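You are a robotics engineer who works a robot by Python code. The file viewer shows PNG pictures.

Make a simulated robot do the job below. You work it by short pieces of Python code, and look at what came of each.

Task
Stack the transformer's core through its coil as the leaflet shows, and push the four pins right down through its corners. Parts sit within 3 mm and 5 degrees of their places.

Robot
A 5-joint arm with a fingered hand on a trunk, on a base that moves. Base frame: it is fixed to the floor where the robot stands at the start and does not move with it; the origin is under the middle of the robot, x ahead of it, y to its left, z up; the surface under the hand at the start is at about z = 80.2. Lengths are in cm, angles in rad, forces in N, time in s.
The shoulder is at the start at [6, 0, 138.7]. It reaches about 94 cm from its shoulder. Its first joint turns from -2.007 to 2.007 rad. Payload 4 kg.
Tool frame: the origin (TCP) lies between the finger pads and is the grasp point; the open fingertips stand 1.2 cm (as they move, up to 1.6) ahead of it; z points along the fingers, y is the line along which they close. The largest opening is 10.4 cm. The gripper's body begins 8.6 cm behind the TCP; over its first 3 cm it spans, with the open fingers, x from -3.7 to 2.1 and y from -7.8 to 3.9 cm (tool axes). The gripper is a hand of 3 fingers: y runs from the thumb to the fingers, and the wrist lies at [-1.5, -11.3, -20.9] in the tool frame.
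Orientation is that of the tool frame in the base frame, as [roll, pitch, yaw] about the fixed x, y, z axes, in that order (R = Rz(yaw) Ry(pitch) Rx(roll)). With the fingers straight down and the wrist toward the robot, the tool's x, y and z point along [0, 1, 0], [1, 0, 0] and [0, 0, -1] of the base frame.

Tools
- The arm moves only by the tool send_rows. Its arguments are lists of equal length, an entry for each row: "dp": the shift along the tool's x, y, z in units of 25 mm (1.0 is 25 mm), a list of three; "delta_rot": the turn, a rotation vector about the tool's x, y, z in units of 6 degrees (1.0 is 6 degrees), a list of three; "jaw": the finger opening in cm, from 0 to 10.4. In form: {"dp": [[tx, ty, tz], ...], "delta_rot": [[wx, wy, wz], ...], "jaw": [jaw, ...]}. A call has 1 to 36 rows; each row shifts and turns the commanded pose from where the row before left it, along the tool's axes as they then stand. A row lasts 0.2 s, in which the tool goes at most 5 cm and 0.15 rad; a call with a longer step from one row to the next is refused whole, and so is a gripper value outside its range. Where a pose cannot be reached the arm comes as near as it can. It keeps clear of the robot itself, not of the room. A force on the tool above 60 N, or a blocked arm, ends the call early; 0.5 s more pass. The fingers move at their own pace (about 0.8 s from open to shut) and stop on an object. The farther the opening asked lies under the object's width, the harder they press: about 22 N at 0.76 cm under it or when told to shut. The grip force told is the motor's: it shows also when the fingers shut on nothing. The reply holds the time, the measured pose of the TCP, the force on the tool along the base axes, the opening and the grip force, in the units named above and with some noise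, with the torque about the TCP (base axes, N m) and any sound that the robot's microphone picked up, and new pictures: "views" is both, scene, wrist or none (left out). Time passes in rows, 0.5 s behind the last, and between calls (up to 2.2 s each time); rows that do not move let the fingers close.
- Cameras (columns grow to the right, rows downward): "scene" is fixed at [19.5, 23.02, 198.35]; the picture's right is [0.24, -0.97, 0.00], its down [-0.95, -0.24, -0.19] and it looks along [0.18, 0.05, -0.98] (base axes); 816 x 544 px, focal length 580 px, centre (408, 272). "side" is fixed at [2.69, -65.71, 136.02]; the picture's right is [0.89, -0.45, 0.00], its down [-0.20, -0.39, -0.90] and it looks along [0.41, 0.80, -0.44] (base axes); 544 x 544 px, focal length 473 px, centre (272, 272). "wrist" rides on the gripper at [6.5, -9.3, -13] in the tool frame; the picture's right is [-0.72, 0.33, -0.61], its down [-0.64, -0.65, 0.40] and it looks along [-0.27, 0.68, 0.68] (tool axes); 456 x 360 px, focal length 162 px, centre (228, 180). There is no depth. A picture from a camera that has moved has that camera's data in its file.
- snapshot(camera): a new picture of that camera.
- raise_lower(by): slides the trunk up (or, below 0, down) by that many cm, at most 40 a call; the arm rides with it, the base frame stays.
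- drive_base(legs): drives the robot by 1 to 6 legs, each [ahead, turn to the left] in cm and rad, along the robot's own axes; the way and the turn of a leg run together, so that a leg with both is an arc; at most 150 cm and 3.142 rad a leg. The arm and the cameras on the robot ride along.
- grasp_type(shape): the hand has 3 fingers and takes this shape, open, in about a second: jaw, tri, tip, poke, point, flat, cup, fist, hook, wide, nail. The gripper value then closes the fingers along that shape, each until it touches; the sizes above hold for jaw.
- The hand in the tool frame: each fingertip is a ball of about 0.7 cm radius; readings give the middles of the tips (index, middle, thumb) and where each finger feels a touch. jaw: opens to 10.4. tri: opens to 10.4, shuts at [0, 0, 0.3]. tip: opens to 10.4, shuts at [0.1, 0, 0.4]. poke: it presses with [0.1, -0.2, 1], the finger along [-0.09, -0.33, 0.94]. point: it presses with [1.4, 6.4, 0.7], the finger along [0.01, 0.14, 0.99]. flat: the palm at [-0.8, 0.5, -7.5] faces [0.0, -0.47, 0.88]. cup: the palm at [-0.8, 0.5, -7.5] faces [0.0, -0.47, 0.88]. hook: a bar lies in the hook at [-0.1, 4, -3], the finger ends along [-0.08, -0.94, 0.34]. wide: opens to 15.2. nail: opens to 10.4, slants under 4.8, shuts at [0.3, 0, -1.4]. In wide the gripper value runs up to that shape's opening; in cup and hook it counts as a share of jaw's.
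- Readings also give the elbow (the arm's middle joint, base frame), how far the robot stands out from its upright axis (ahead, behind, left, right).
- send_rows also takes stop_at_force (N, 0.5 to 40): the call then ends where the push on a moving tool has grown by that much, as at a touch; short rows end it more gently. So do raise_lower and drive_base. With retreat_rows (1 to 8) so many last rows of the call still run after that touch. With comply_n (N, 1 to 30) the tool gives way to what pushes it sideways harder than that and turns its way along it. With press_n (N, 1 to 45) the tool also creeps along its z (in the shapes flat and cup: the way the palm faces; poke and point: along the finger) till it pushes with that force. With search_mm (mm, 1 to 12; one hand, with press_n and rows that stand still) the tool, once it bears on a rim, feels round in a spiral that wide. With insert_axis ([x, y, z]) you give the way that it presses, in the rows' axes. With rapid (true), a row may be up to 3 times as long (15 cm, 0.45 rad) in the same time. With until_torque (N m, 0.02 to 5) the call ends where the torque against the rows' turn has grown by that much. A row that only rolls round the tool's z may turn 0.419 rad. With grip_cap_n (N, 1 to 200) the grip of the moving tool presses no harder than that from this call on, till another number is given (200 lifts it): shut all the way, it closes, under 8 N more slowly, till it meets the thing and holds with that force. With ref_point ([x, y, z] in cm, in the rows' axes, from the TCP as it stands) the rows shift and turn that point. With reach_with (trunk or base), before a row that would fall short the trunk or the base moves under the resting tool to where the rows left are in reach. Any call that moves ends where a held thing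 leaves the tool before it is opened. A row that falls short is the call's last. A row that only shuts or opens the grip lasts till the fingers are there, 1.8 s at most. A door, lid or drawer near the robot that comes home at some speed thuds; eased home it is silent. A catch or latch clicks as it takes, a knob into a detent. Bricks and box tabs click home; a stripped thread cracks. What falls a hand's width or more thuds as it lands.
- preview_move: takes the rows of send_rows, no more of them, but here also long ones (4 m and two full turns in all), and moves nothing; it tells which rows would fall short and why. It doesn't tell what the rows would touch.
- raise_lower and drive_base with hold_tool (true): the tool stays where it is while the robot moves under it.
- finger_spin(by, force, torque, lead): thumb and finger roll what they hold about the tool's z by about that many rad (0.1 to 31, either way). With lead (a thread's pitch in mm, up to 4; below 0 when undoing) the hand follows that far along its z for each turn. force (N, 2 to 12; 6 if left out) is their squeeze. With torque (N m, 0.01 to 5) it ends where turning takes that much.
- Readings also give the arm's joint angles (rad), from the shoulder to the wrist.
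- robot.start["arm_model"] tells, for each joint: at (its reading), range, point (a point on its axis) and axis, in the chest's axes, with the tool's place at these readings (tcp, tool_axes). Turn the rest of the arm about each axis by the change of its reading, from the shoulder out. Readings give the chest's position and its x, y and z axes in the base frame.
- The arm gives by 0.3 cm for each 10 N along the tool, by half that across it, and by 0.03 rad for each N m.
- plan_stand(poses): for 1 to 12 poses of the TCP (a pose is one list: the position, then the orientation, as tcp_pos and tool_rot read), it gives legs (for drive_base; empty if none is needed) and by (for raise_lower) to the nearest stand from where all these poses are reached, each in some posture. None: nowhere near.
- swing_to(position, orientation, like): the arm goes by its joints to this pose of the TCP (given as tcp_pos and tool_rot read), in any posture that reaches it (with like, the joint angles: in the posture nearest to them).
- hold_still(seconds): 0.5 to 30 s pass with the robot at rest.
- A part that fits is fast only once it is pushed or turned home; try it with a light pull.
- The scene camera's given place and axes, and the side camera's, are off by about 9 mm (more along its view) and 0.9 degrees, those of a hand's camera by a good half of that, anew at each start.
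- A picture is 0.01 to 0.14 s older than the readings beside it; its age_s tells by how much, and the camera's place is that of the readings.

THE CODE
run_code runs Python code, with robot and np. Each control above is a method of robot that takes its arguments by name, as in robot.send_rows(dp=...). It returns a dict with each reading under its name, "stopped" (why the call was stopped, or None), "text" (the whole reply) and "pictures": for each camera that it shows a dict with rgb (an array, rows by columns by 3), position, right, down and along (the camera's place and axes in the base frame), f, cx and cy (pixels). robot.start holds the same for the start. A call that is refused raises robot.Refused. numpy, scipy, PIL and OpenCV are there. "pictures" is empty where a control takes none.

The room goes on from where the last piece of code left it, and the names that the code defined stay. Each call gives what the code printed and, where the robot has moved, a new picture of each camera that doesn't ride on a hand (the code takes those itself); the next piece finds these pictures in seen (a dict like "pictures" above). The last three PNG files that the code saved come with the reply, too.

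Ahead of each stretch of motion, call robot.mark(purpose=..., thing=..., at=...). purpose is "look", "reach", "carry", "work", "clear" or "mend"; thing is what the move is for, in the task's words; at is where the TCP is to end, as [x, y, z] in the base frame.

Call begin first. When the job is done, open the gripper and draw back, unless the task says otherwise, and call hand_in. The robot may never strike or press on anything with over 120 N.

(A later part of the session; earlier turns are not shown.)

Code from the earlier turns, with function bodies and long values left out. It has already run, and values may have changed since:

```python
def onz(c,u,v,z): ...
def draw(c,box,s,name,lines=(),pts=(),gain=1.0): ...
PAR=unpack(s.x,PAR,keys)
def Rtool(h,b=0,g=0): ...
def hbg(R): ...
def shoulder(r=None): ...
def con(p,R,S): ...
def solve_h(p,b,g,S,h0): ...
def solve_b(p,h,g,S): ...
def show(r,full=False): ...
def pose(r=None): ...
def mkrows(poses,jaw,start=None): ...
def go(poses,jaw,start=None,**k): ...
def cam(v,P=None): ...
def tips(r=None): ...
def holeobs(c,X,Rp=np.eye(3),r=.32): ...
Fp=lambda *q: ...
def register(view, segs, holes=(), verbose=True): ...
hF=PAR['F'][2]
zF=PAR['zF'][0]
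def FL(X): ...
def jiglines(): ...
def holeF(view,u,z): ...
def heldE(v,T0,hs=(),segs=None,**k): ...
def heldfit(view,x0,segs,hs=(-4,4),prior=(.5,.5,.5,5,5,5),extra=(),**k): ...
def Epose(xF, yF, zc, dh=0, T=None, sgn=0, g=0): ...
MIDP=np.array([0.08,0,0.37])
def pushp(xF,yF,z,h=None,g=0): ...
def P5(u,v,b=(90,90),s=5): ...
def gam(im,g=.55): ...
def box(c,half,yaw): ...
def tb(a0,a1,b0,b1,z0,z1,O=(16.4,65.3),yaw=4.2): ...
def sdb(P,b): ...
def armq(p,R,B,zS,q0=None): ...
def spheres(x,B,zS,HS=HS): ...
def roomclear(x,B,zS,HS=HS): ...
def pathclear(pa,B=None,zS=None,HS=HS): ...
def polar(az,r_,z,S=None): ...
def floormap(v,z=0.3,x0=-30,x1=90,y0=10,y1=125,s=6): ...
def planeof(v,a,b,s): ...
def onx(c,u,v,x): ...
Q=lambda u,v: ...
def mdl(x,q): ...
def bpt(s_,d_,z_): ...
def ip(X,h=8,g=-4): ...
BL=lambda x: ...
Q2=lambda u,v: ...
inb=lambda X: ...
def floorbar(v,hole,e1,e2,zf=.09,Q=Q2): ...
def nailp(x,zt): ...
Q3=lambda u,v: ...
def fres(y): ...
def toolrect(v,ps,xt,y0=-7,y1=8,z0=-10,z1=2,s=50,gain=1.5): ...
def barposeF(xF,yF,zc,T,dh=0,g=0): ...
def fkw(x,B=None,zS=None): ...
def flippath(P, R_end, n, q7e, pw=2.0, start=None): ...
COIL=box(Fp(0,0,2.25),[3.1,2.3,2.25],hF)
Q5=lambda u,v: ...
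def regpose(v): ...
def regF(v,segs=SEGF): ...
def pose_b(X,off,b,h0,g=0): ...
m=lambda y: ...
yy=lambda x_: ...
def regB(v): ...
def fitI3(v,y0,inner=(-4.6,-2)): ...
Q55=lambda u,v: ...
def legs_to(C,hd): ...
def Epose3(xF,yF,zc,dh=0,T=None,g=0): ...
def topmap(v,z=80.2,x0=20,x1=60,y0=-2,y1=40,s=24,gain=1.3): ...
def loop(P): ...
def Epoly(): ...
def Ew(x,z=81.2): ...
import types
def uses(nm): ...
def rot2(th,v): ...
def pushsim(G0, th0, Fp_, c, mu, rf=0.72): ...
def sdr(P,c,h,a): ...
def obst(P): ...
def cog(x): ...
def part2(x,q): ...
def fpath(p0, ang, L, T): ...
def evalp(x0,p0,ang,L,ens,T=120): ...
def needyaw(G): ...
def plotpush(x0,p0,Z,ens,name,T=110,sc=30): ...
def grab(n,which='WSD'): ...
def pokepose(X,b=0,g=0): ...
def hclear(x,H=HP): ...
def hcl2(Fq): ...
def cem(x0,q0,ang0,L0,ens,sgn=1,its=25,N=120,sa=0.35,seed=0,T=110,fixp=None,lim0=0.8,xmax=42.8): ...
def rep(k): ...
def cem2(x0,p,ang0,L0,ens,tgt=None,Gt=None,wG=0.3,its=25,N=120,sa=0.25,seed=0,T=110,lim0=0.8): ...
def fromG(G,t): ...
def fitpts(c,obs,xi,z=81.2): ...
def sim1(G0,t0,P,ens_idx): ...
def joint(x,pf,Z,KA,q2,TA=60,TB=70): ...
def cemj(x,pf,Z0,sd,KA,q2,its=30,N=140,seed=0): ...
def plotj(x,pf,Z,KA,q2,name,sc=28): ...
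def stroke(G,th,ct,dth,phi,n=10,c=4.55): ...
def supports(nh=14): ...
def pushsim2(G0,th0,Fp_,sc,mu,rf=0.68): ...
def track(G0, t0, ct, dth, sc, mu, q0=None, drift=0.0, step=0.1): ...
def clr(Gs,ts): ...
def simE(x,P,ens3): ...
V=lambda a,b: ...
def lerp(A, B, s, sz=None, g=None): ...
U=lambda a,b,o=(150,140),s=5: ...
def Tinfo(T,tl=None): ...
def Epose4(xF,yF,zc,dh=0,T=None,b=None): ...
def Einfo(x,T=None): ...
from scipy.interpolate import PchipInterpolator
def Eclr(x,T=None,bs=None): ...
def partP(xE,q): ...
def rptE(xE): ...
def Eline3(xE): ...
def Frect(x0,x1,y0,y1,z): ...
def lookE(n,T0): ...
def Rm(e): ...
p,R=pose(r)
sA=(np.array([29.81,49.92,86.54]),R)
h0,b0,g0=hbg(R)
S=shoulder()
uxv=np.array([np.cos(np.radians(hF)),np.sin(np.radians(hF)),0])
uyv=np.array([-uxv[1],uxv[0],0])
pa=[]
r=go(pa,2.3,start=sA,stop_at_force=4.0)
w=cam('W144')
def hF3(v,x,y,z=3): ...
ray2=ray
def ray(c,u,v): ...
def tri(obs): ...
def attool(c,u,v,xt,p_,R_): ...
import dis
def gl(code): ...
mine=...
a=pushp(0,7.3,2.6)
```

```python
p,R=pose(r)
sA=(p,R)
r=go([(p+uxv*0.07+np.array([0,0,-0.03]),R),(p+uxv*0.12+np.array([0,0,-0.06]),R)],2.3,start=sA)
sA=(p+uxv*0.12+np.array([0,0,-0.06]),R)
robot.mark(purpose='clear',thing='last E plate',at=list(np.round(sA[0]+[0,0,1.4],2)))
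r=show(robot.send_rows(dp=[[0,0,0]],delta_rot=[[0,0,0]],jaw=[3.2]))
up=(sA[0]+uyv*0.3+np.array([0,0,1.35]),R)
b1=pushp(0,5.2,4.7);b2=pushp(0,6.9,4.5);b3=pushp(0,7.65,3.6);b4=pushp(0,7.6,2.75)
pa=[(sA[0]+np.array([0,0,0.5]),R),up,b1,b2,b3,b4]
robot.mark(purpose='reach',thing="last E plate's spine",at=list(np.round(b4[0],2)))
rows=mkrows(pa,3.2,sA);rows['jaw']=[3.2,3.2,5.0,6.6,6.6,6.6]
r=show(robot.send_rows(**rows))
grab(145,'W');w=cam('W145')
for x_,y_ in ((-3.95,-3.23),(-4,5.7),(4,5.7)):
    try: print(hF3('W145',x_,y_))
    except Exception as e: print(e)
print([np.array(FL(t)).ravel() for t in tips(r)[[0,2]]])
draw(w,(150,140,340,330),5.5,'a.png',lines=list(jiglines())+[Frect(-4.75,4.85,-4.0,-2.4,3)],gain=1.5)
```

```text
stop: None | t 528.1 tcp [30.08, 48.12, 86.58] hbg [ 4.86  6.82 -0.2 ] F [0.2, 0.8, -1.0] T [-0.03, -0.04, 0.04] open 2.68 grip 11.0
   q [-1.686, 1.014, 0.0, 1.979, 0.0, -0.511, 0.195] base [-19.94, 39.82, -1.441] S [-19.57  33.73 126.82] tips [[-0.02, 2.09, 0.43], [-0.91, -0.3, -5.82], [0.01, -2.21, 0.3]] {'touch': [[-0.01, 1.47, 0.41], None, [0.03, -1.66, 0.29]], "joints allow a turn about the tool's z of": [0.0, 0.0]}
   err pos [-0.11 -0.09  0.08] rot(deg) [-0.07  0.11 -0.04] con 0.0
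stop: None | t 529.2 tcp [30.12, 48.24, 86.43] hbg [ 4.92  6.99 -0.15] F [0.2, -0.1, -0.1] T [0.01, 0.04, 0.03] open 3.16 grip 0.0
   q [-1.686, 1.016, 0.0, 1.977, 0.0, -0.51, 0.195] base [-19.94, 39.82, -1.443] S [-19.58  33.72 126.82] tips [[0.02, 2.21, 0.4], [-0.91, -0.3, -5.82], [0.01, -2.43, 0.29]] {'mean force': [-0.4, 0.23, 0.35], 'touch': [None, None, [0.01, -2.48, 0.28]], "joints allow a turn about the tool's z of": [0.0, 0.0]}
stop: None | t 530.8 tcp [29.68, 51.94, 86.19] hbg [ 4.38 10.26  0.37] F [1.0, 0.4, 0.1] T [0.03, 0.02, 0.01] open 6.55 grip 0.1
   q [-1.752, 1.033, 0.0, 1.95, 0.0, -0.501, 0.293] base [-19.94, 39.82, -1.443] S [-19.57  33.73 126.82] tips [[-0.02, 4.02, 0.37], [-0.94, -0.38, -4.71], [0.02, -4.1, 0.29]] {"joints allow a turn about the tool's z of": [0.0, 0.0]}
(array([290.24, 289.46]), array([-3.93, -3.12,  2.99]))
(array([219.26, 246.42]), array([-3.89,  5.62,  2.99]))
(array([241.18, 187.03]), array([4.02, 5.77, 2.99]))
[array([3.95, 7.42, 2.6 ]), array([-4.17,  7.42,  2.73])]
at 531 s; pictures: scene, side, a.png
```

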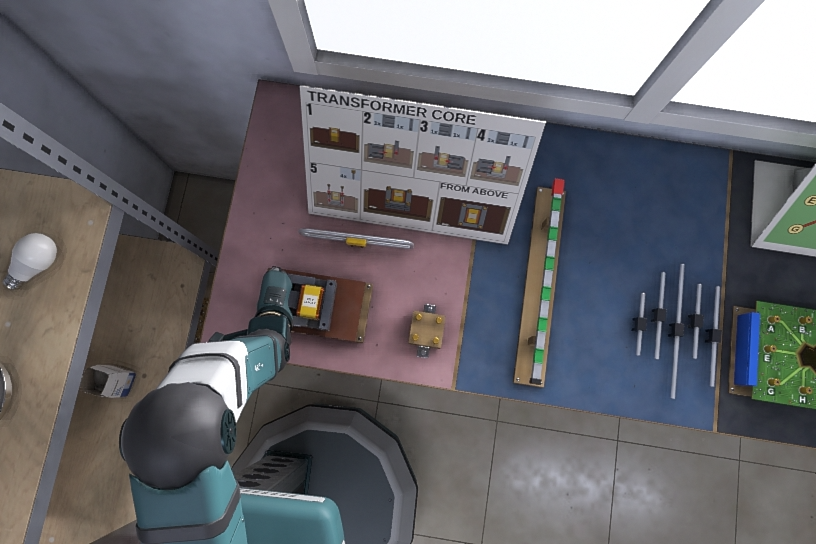

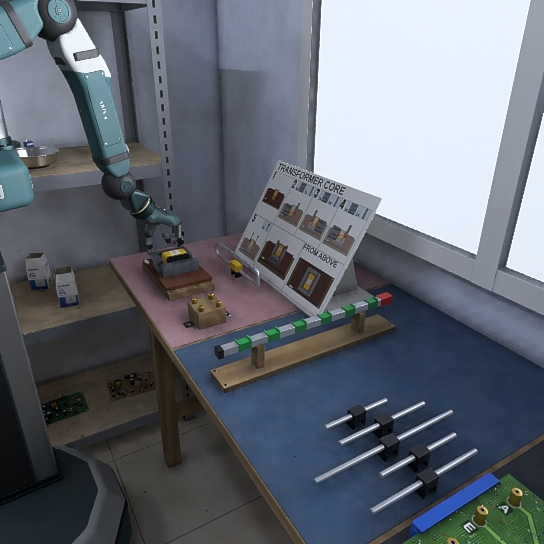

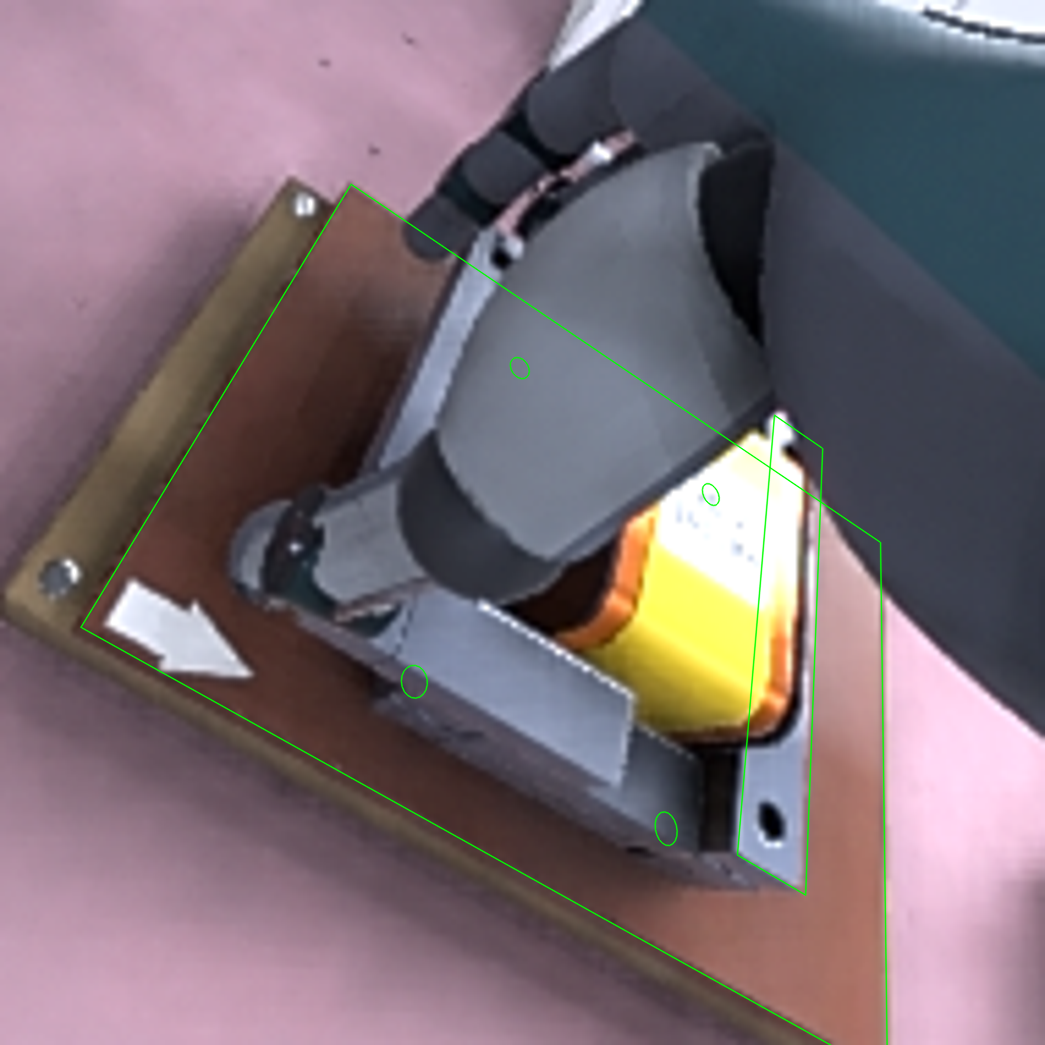

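```python
sB=b4
pa=[pushp(0.03,y_,2.68) for y_ in (7.35,7.05,6.7,6.3,5.9,5.55,5.3,5.12)]
robot.mark(purpose='work',thing='last E plate: push it home through the coil',at=list(np.round(pushp(0,4.75,2.68)[0],2)))
r=go(pa,6.6,start=(0.5*(sB[0]+pose()[0]),sB[1]),stop_at_force=7.0)
print([np.array(FL(t)).ravel() for t in tips(r)[[0,2]]])
grab(146,'WS');w=cam('W146')
draw(w,(150,140,340,330),5.5,'a.png',lines=list(jiglines())+[Frect(-4.75,4.85,-4.0,-2.4,3)],gain=1.5)
draw(w,(200,235,290,305),12,'b.png',gain=1.6)
```

```text
stop: None | t 532.9 tcp [29.85, 49.64, 86.2] hbg [4.15 8.54 0.09] F [-0.5, 1.6, -0.4] T [0.01, 0.0, 0.01] open 6.76 grip 0.1
   q [-1.712, 1.025, 0.0, 1.967, 0.0, -0.51, 0.244] base [-19.94, 39.82, -1.443] S [-19.58  33.74 126.82] tips [[0.04, 4.04, 0.36], [-0.94, -0.38, -4.71], [0.02, -4.1, 0.29]] {'touch': [[-0.61, 4.13, 0.15], None, [-0.7, -4.19, -0.03]], "joints allow a turn about the tool's z of": [0.0, 0.0]}
   err pos [-0.1   0.06 -0.02] rot(deg) [ 0.08  0.1  -0.02] con 0.0006
[array([3.97, 5.14, 2.64]), array([-4.17,  5.12,  2.72])]
at 533 s; pictures: scene, side, a.png, b.png
```

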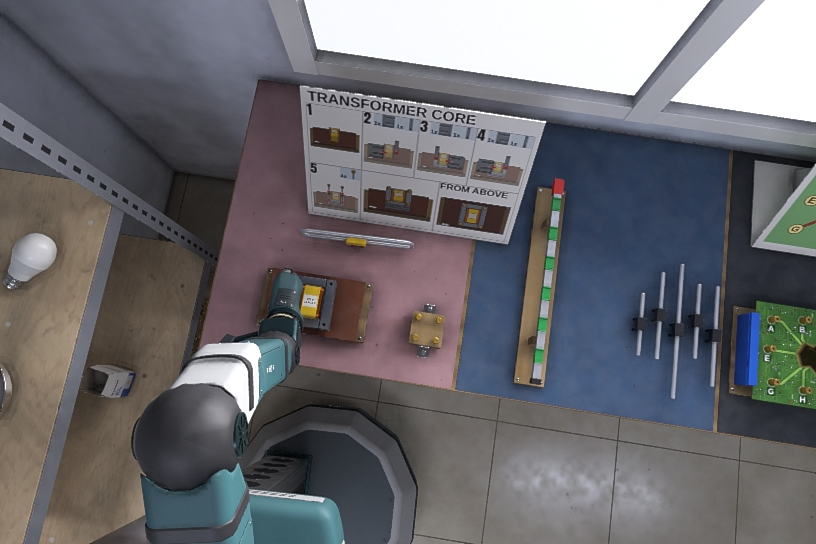

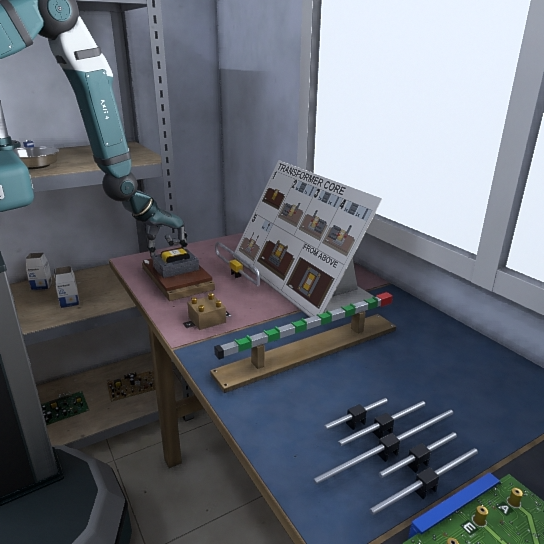

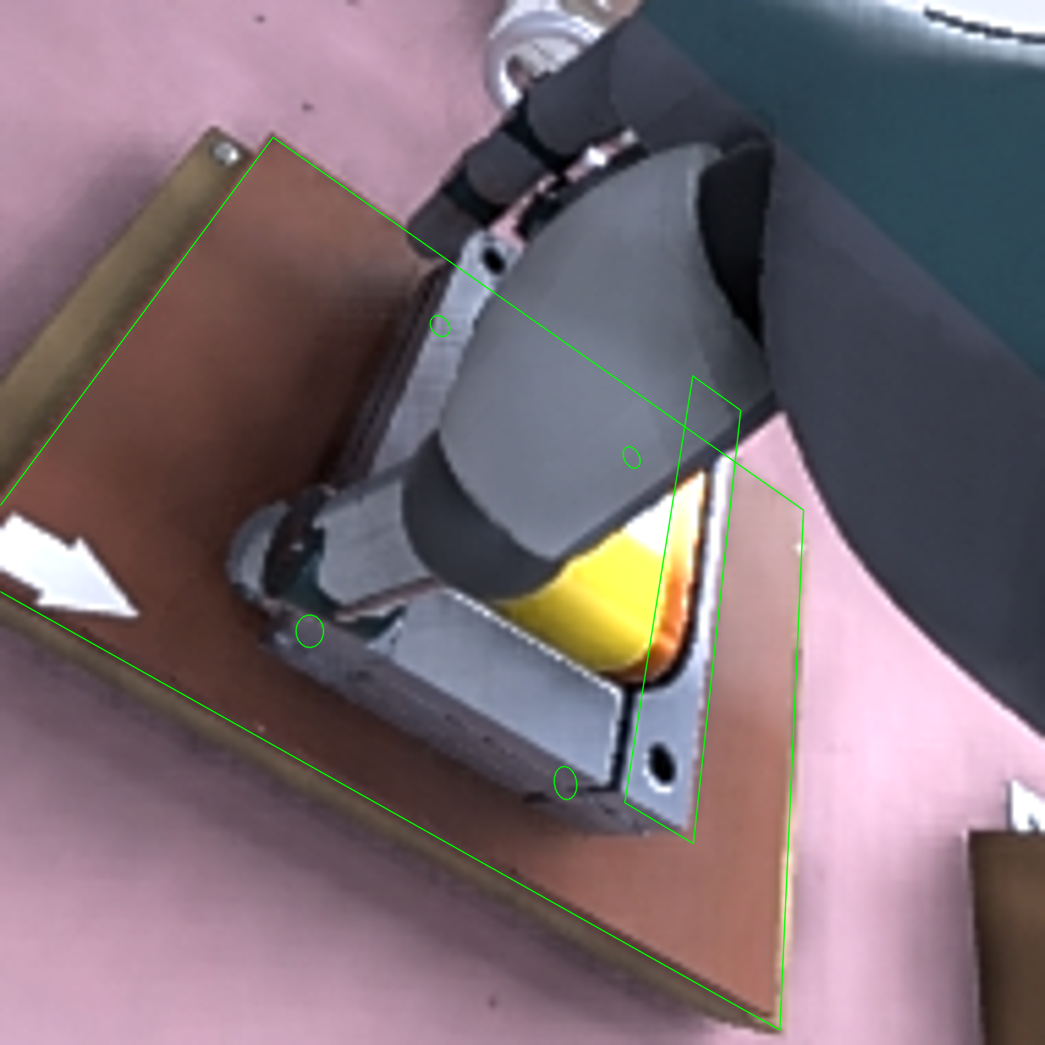

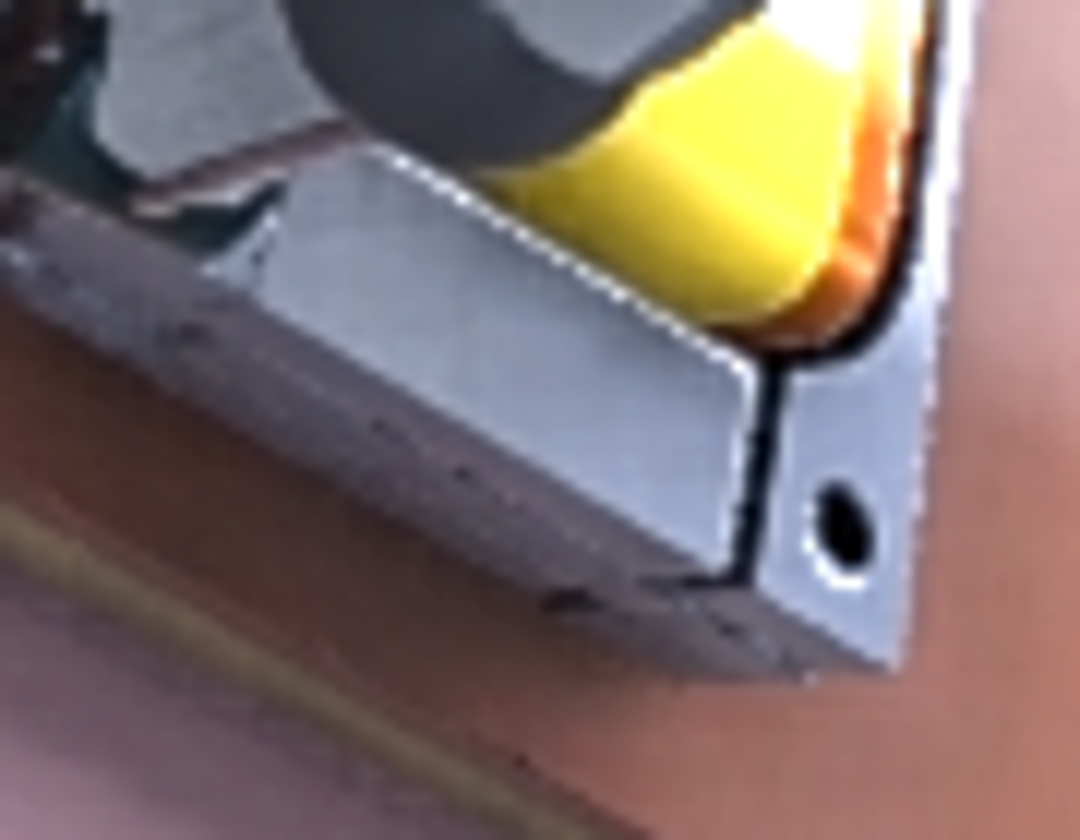

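```python
for x_,y_ in ((-3.95,-3.23),(4,3.5)): print(hF3('W146',x_,y_))
Fz_=lambda u,v,z=3:np.array(FL(onz(w,u,v,zF+z))).ravel()
for nm,a,b in (('E tip outer',731,578),('I inner outer',757,588),('E tip inner',757,368),('I inner',783,385),('I outer corner',902,668),('E junction',243,292)):
    print(nm,Fz_(200+a/12-0.5,235+b/12-0.5))
register('W146',[((-6,8),(-6,2)),((-6,1.5),(-6,-9)),((-5.5,-9.38),(5,-9.38)),((-2,9.38),(5.5,9.38)),((6,9),(6,6))],holes=[(-3.95,-3.23,3)])
for x_,y_ in ((-3.95,-3.23),(4,3.5)): print(hF3('W146',x_,y_))
```

```text
(array([270.42, 279.  ]), array([-3.83, -3.1 ,  2.99]))
(array([239.79, 187.58]), array([4.1 , 3.58, 2.99]))
E tip outer [-4.64 -1.98  2.99]
I inner outer [-4.6  -2.25  2.99]
E tip inner [-3.03 -1.88  2.99]
I inner [-3.03 -2.17  2.99]
I outer corner [-4.55 -3.79  2.99]
E junction [-4.68  2.83  2.99]
fit [0.551, -0.69, 0.234, -2.125, -1.312, 0.566] +- [0.08 0.08 0.03 0.2  0.2  0.09]
 seg res [-0.17, 0.13, -0.04, -0.03, -0.06] [array([-0.08,  2.  ])]
(array([270.44, 279.03]), array([-3.77, -3.21,  2.99]))
(array([239.8 , 187.59]), array([4.07, 3.5 , 2.99]))
at 533 s; pictures: none, as the robot has not moved
```

```python
PAR.pop('nW146',None)
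sC=pushp(0.03,5.12,2.68)
r=go([pushp(0.03,y_,2.68) for y_ in (5.02,4.93,4.86)],6.6,start=sC)
print([np.array(FL(t)).ravel() for t in tips(r)[[0,2]]])
grab(147,'WS');w=cam('W147')
for x_,y_ in ((-3.95,-3.23),(4,3.3)): print(hF3('W147',x_,y_))
draw(w,(150,140,340,330),5.5,'a.png',gain=1.5)
draw(w,(200,235,290,305),12,'b.png',gain=1.6)
```

```text
stop: None | t 533.7 tcp [29.92, 49.31, 86.37] hbg [4.04 8.37 0.15] F [-0.2, 1.7, -0.4] T [0.02, 0.02, 0.0] open 6.48 grip 0.0
   q [-1.707, 1.025, 0.0, 1.969, 0.0, -0.511, 0.241] base [-19.94, 39.82, -1.441] S [-19.58  33.73 126.82] tips [[0.12, 4.09, 0.42], [-0.94, -0.38, -4.71], [-0.05, -4.16, 0.18]] {'touch': [[-0.45, 4.1, -0.06], None, [-0.66, -4.17, -0.09]], "joints allow a turn about the tool's z of": [0.0, 0.0]}
   err pos [-0.05 -0.01  0.15] rot(deg) [ 0.12  0.16 -0.12] con 0.0011
[array([4.07, 4.89, 2.76]), array([-4.18,  4.71,  2.99])]
(array([268.96, 277.8 ]), array([-3.81, -3.26,  2.99]))
(array([239.19, 187.  ]), array([4.1 , 3.31, 2.99]))
at 534 s; pictures: scene, side, a.png, b.png
```

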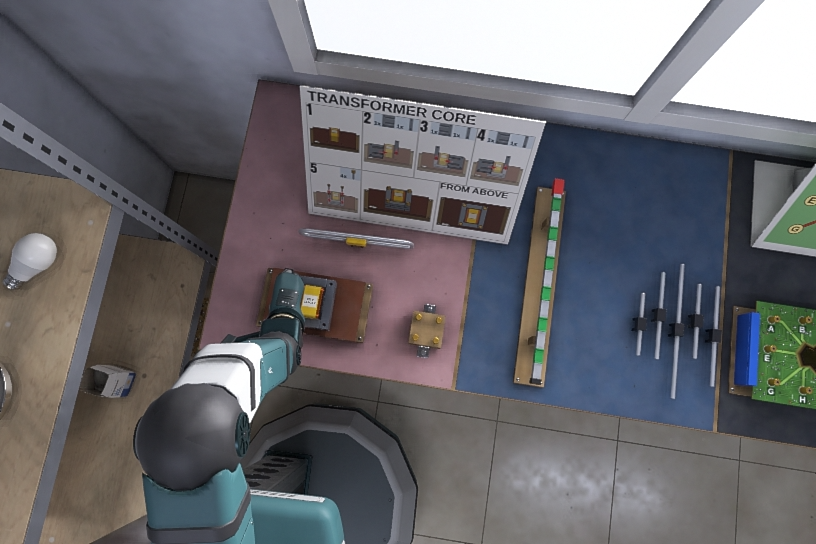

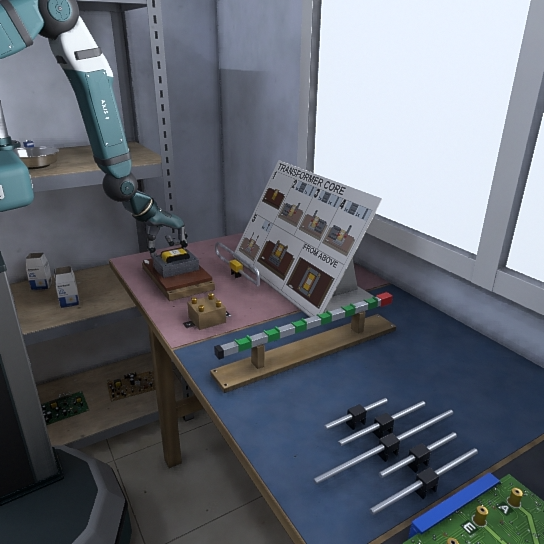

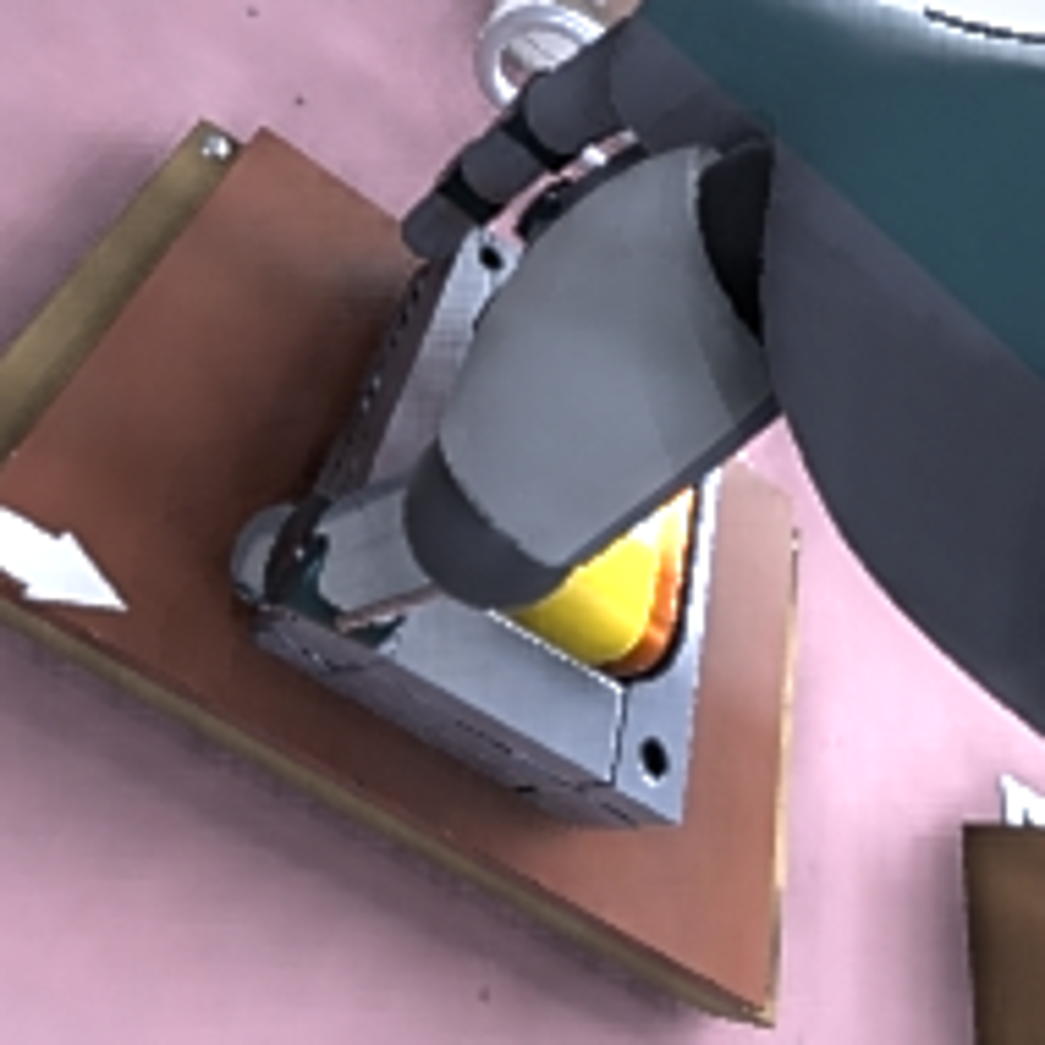

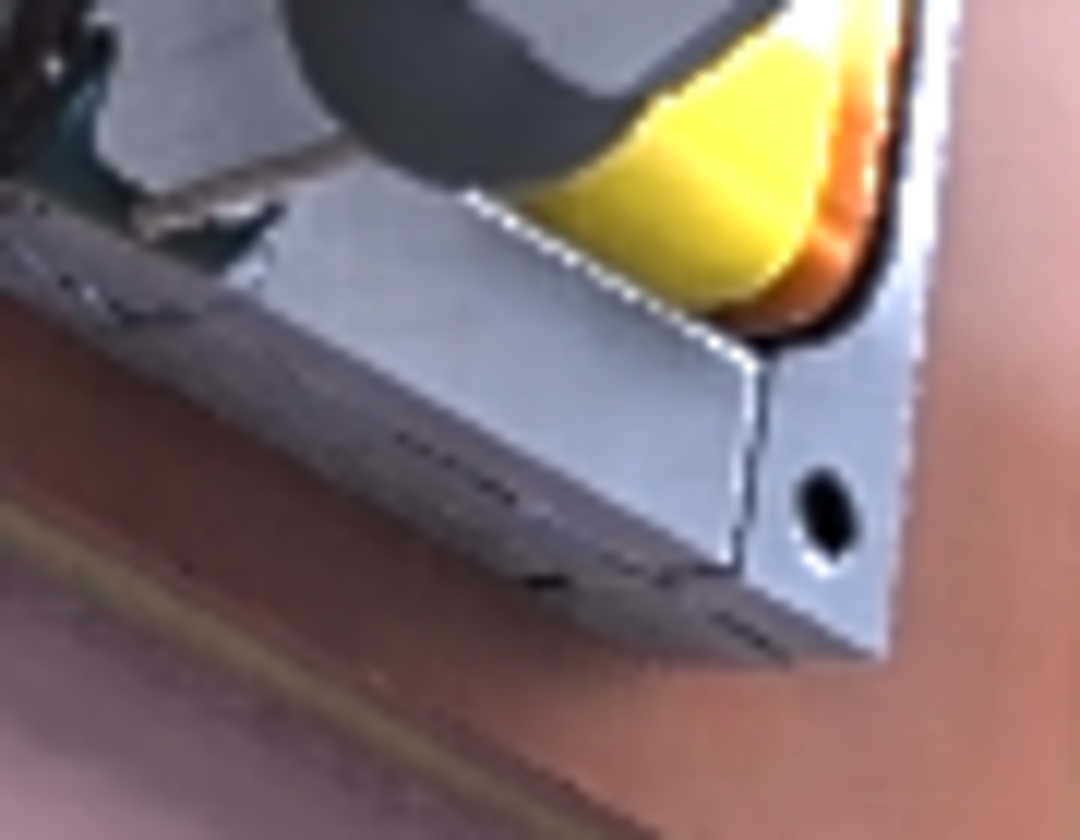

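```python
sC=pushp(0.03,4.86,2.68)
r=go([pushp(0.03,4.81,2.68,h=hF-0.3),pushp(0.03,4.77,2.68,h=hF-0.55)],6.6,start=sC)
print([np.array(FL(t)).ravel() for t in tips(r)[[0,2]]])
grab(148,'WS');w=cam('W148')
for x_,y_ in ((-3.95,-3.23),(4,3.3)): print(hF3('W148',x_,y_))
draw(w,(190,160,270,250),11,'a.png',gain=1.7)
draw(w,(185,235,290,305),10,'b.png',gain=1.6)
```

```text
stop: None | t 534.6 tcp [29.9, 49.18, 86.16] hbg [4.04 8.25 0.15] F [-0.4, 2.7, 0.9] T [0.0, -0.01, 0.02] open 6.86 grip 0.1
   q [-1.705, 1.025, 0.0, 1.97, 0.0, -0.511, 0.237] base [-19.94, 39.82, -1.441] S [-19.58  33.75 126.82] tips [[0.04, 3.99, 0.39], [-0.94, -0.38, -4.71], [0.11, -4.14, 0.32]] {'touch': [[-0.58, 4.03, 0.02], None, [-0.63, -4.08, -0.08]], "joints allow a turn about the tool's z of": [0.0, 0.0]}
   err pos [-0.08 -0.05 -0.06] rot(deg) [-0.34  0.12  0.43] con 0.001
[array([3.94, 4.67, 2.57]), array([-4.19,  4.76,  2.67])]
(array([268.47, 277.4 ]), array([-3.84, -3.41,  2.99]))
(array([239.4 , 186.76]), array([4.17, 3.13, 2.99]))
at 535 s; pictures: scene, side, a.png, b.png
```

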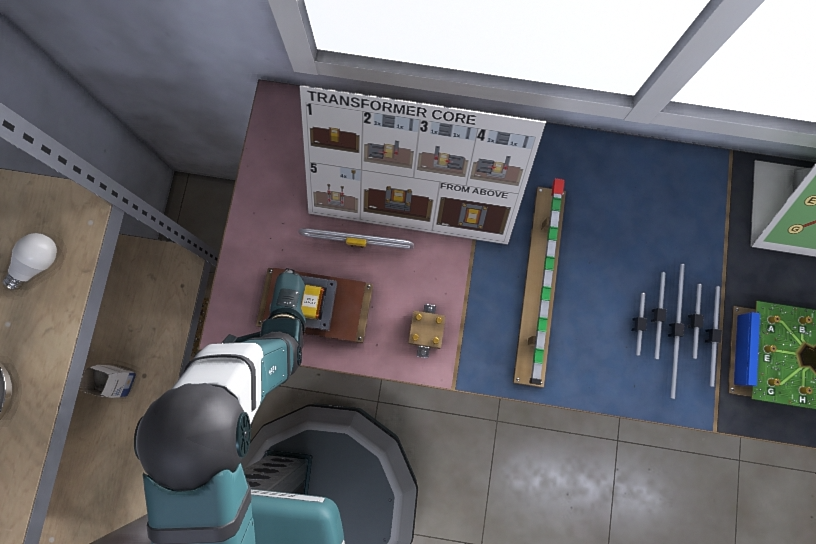

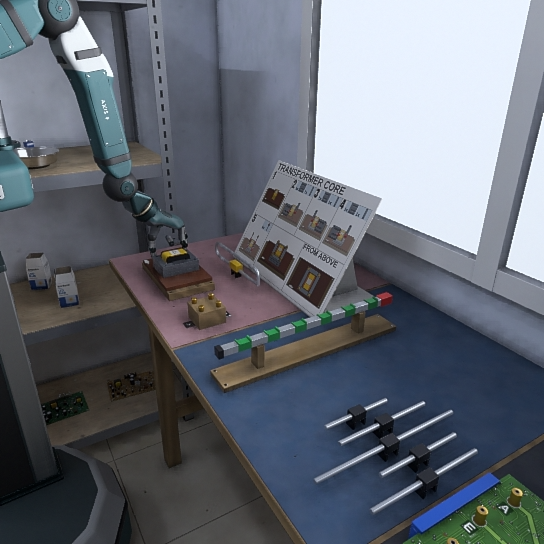

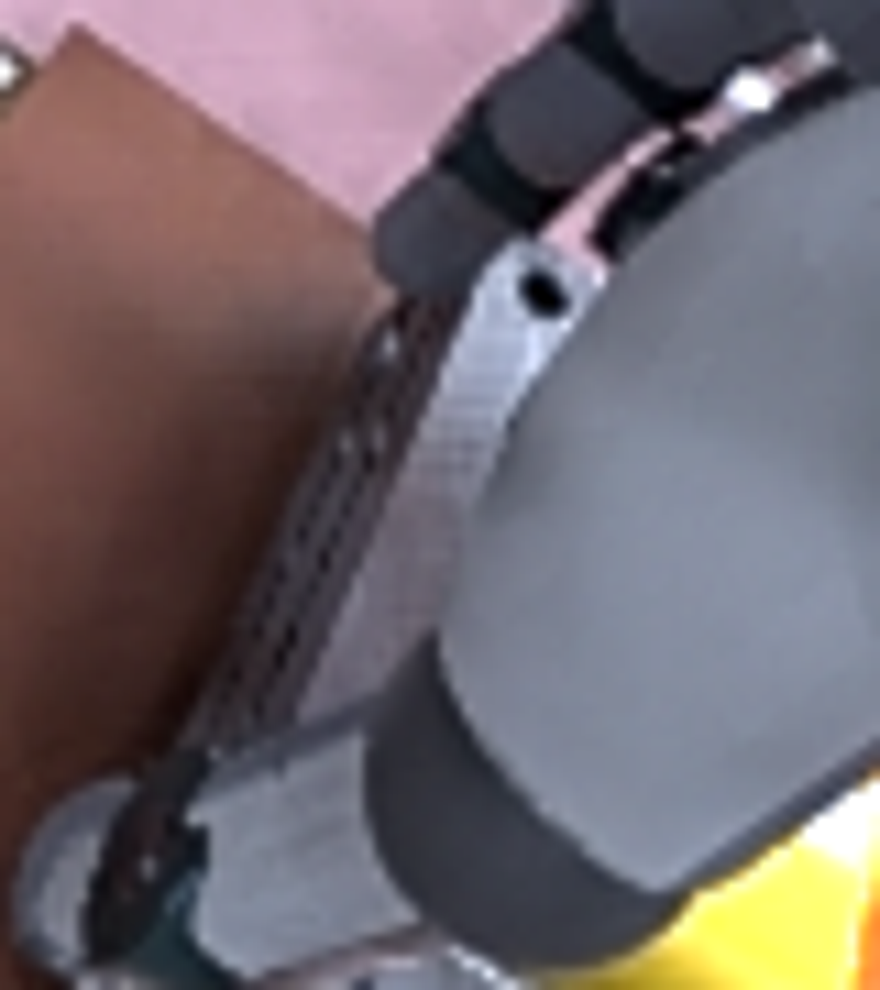

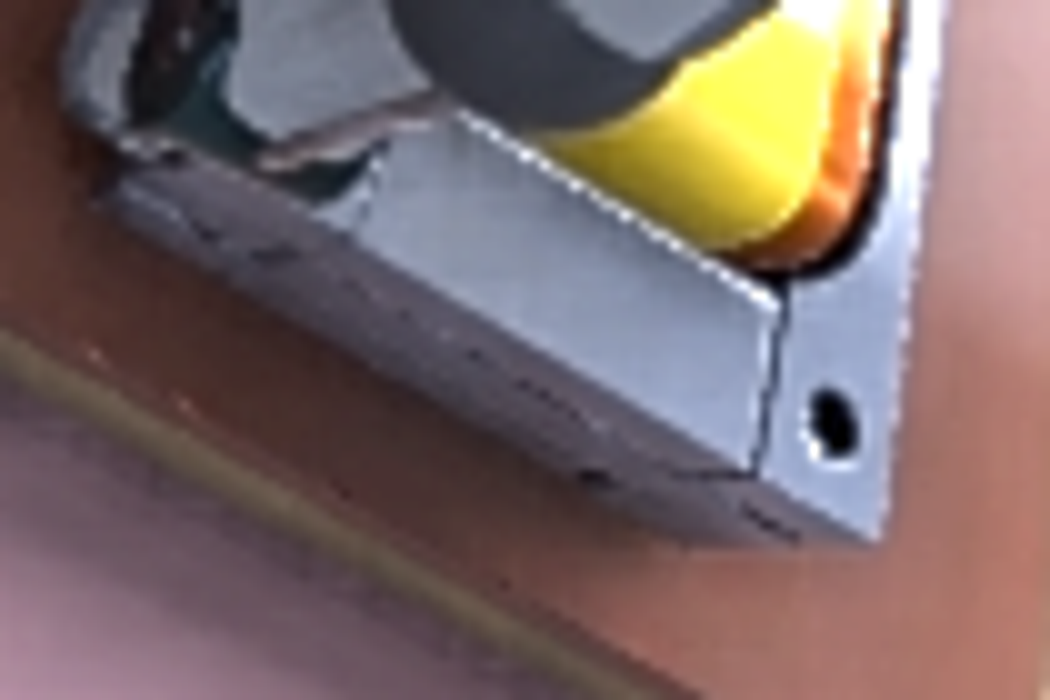

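```python
PIN={'a':(28.6,23.8),'b':(29.0,19.8),'c':(32.7,24.2),'d':(33.0,20.2)}
def circ(X,r,z,n=24):
    t=np.linspace(0,2*np.pi,n+1);return np.c_[X[0]+r*np.cos(t),X[1]+r*np.sin(t),np.full(n+1,z)]
def pinlines(P,zt=85.2,zb=84.2,r=.6): return [circ(X,r,z) for X in P.values() for z in(zt,zb)]
draw(cam('S148'),(400,300,455,360),16,'a.png',lines=[circ(X,.6,85.2) for X in PIN.values()],gain=1.3)
draw(cam('W131'),(140,280,270,360),8,'b.png',lines=pinlines(PIN),gain=1.2)
draw(cam('W130'),(20,130,150,300),6,'c.png',lines=pinlines(PIN),gain=1.2)
```

```text
at 535 s; pictures: a.png, b.png, c.png
```

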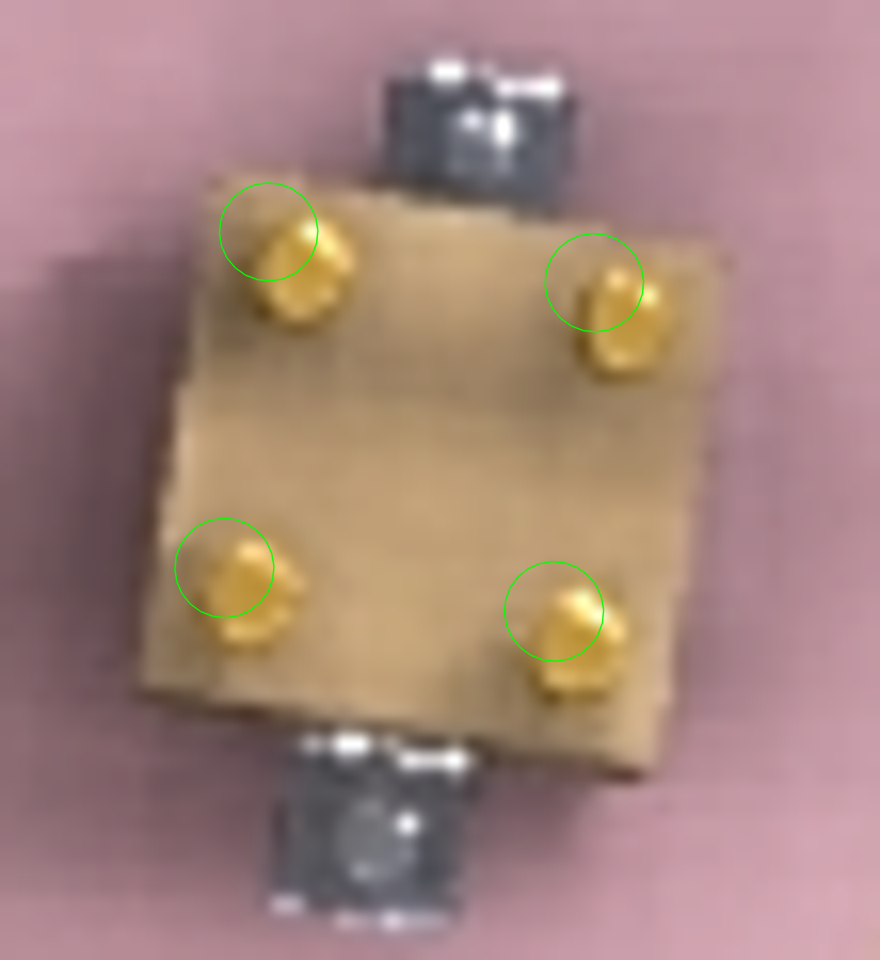

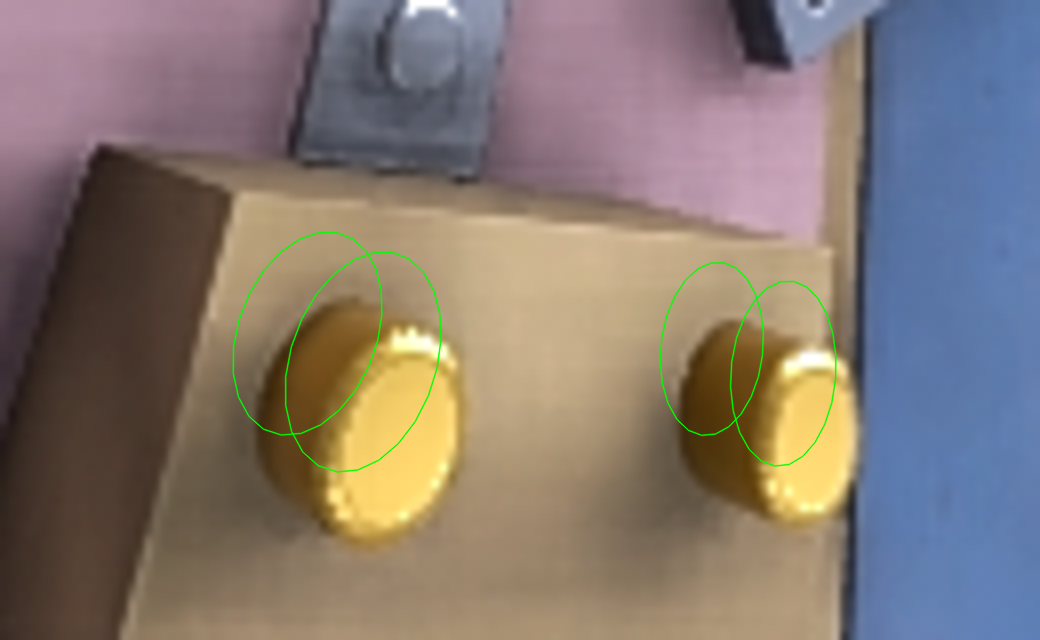

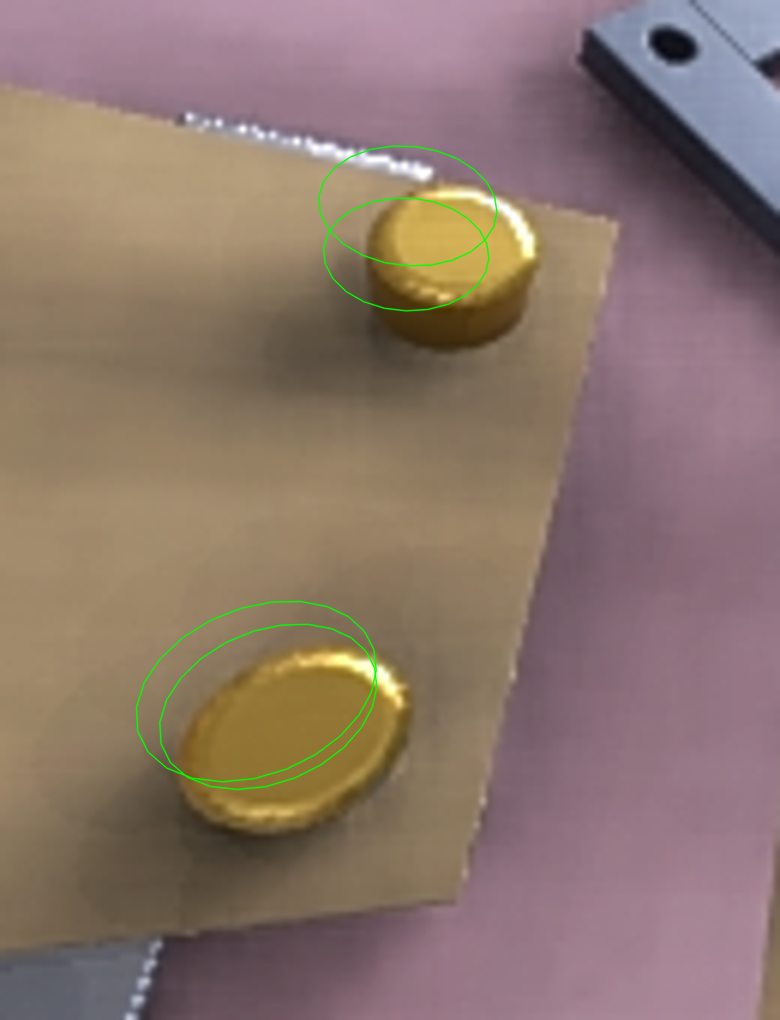

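```python
c131,c130,c124,cS=cam('W131'),cam('W130'),cam('W124'),cam('S148')
Xd,e=tri([(c131,241,335),(c130,95.8,170),(c124,176.7,299.7)]);print('d',Xd,e)
Xc,e=tri([(c131,189.5,335),(c124,123,316)]);print('c',Xc,e)
zt=Xd[2]
print('b',onz(c130,69.3,253,zt),'c',onz(c131,189.5,335,zt),onz(c124,123,316,zt))
Sp={k:onz(cS,400+a/16,300+b/16,zt) for k,(a,b) in dict(c=(305,265),d=(625,317),a=(251,592),b=(577,641)).items()}
print(Sp,Sp['d']-Xd)
# block top from its corner
Xb,e=tri([(c131,140+830/8,280+247/8),(c130,20+619/6,130+222/6),(c124,186.5,283.5)]);print('block corner',Xb,e)
PIN={k:(Sp[k]-Sp['d']+Xd)[:2] for k in 'abcd'};print(PIN)
draw(c131,(140,280,270,360),8,'b.png',lines=pinlines(PIN,zt,Xb[2]),gain=1.2)
draw(c130,(20,130,150,300),6,'c.png',lines=pinlines(PIN,zt,Xb[2]),gain=1.2)
```

```text
d [32.61 19.86 85.3 ] [0.067, 0.114, 0.075]
c [32.2  23.75 85.11] [0.076, 0.076]
b [28.67 19.51 85.3 ] c [32.31 23.86 85.3 ] [32.15 23.77 85.3 ]
{'c': array([32.4 , 23.68, 85.3 ]), 'd': array([32.67, 19.75, 85.3 ]), 'a': array([28.38, 23.42, 85.3 ]), 'b': array([28.71, 19.45, 85.3 ])} [ 0.06 -0.12  0.  ]
block corner [33.81 18.72 84.19] [0.137, 0.131, 0.195]
{'a': array([28.33, 23.54]), 'b': array([28.65, 19.57]), 'c': array([32.34, 23.79]), 'd': array([32.61, 19.86])}
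at 535 s; pictures: b.png, c.png
```

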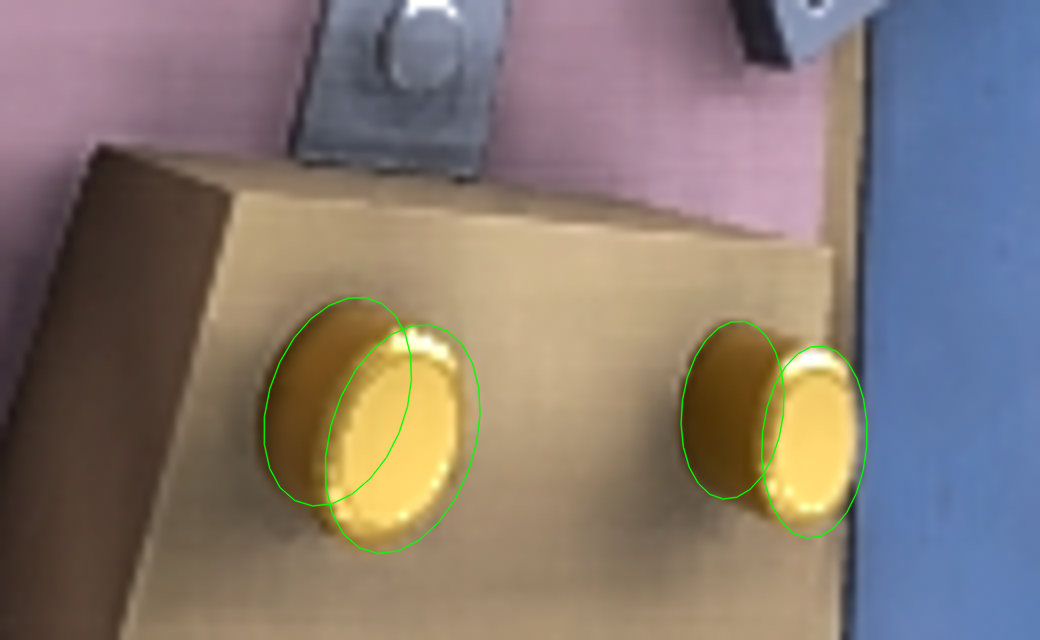

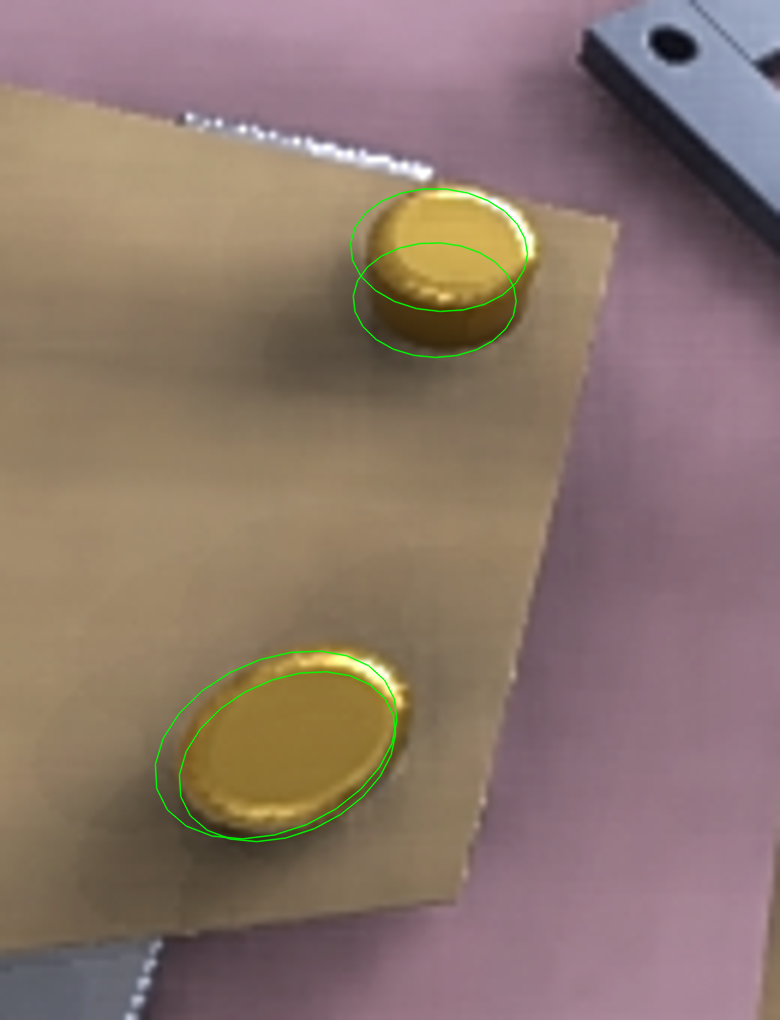

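```python
def vpose(X,b=0,g=0,off=(0,0,0)):
    S=shoulder();X=np.array(X,float);h=np.degrees(np.arctan2(X[1]-S[1],X[0]-S[0]))
    for i in range(3):
        R_=Rtool(h,b,g);h=solve_h(X-R_@np.array(off),b,g,S,h)
    R_=Rtool(h,b,g);return X-R_@np.array(off),R_
def flow(W,b0=0,b1=0,vmax=4.0,v0=0.6,v1=0.5,ka=1.2,kd=0.9,g0=0,g1=0):
    W=np.array(W,float);sW=np.r_[0,np.cumsum(np.linalg.norm(np.diff(W,axis=0),axis=1))];c_=PchipInterpolator(sW,W);ss=[0.]
    while ss[-1]<sW[-1]:
        s=ss[-1];ss.append(s+min(vmax,v0+ka*np.sqrt(s),v1+kd*np.sqrt(max(sW[-1]-s,0))))
    ss=np.array(ss)*sW[-1]/ss[-1];out=[]
    for s in ss[1:]:
        u=s/sW[-1];u=u*u*(3-2*u);out.append(vpose(c_(s),b0+(b1-b0)*u,g0+(g1-g0)*u))
    return out
FW=lambda x,y,z:np.array(Fp(x,y,z)).ravel()
sC=pushp(0.03,4.77,2.68,h=hF-0.3);b0=hbg(sC[1])[1]
W=[sC[0],FW(0.03,5.35,3.5),FW(0,5.5,5.3),FW(0,3.6,6.9),FW(0,-2,7.3),FW(0.5,-8.5,7.0)]
pa=flow(W,b0,0,vmax=3.2)
HO=np.array([[0,4,.35,.8],[0,-4.1,.3,.8],[0,-4.8,-2,1.1],[-1,2.6,-2.8,.9],[0,2,.35,.8],[0,-2,.35,.8]])
STKF=box(FW(0,0,1.5),(4.8,4,1.5),hF)
print([round(float(min((sdb(a[0]+HO[:,:3]@a[1].T,bb)-HO[:,3]).min() for bb in (COIL,STKF))),2) for a in pa])
robot.mark(purpose='clear',thing='the stacked core, on the way to the pins',at=list(np.round(pa[-1][0],2)))
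rows=mkrows(pa,6.6,sC);n=len(pa);rows['jaw']=[6.6]*3+[2.1]*(n-3)
r=show(robot.send_rows(**rows))
grab(149,'WSD');w=cam('W149')
draw(w,(0,60,240,280),4.5,'a.png',lines=list(jiglines())+[Frect(-4.8,4.8,-4,4,3)],gain=1.2)
draw(cam('S149'),(280,265,345,340),14,'b.png',gain=1.4)
```

```text
[0.45, 1.27, 1.88, 1.52, 1.65, 2.61, 3.96, 4.85]
stop: None | t 536.7 tcp [31.3, 36.26, 90.38] hbg [ 0.87  0.29 -0.09] F [-0.2, 0.1, -0.2] T [0.02, -0.05, 0.0] open 2.09 grip 0.2
   q [-1.464, 0.89, 0.0, 2.053, 0.0, -0.45, 0.007] base [-19.94, 39.82, -1.441] S [-19.58  33.73 126.82] tips [[0.05, 1.58, 0.46], [-0.78, -0.27, -4.84], [-0.01, -1.68, 0.35]] {"joints allow a turn about the tool's z of": [0.0, 0.0]}
at 537 s; pictures: scene, side, a.png, b.png
```

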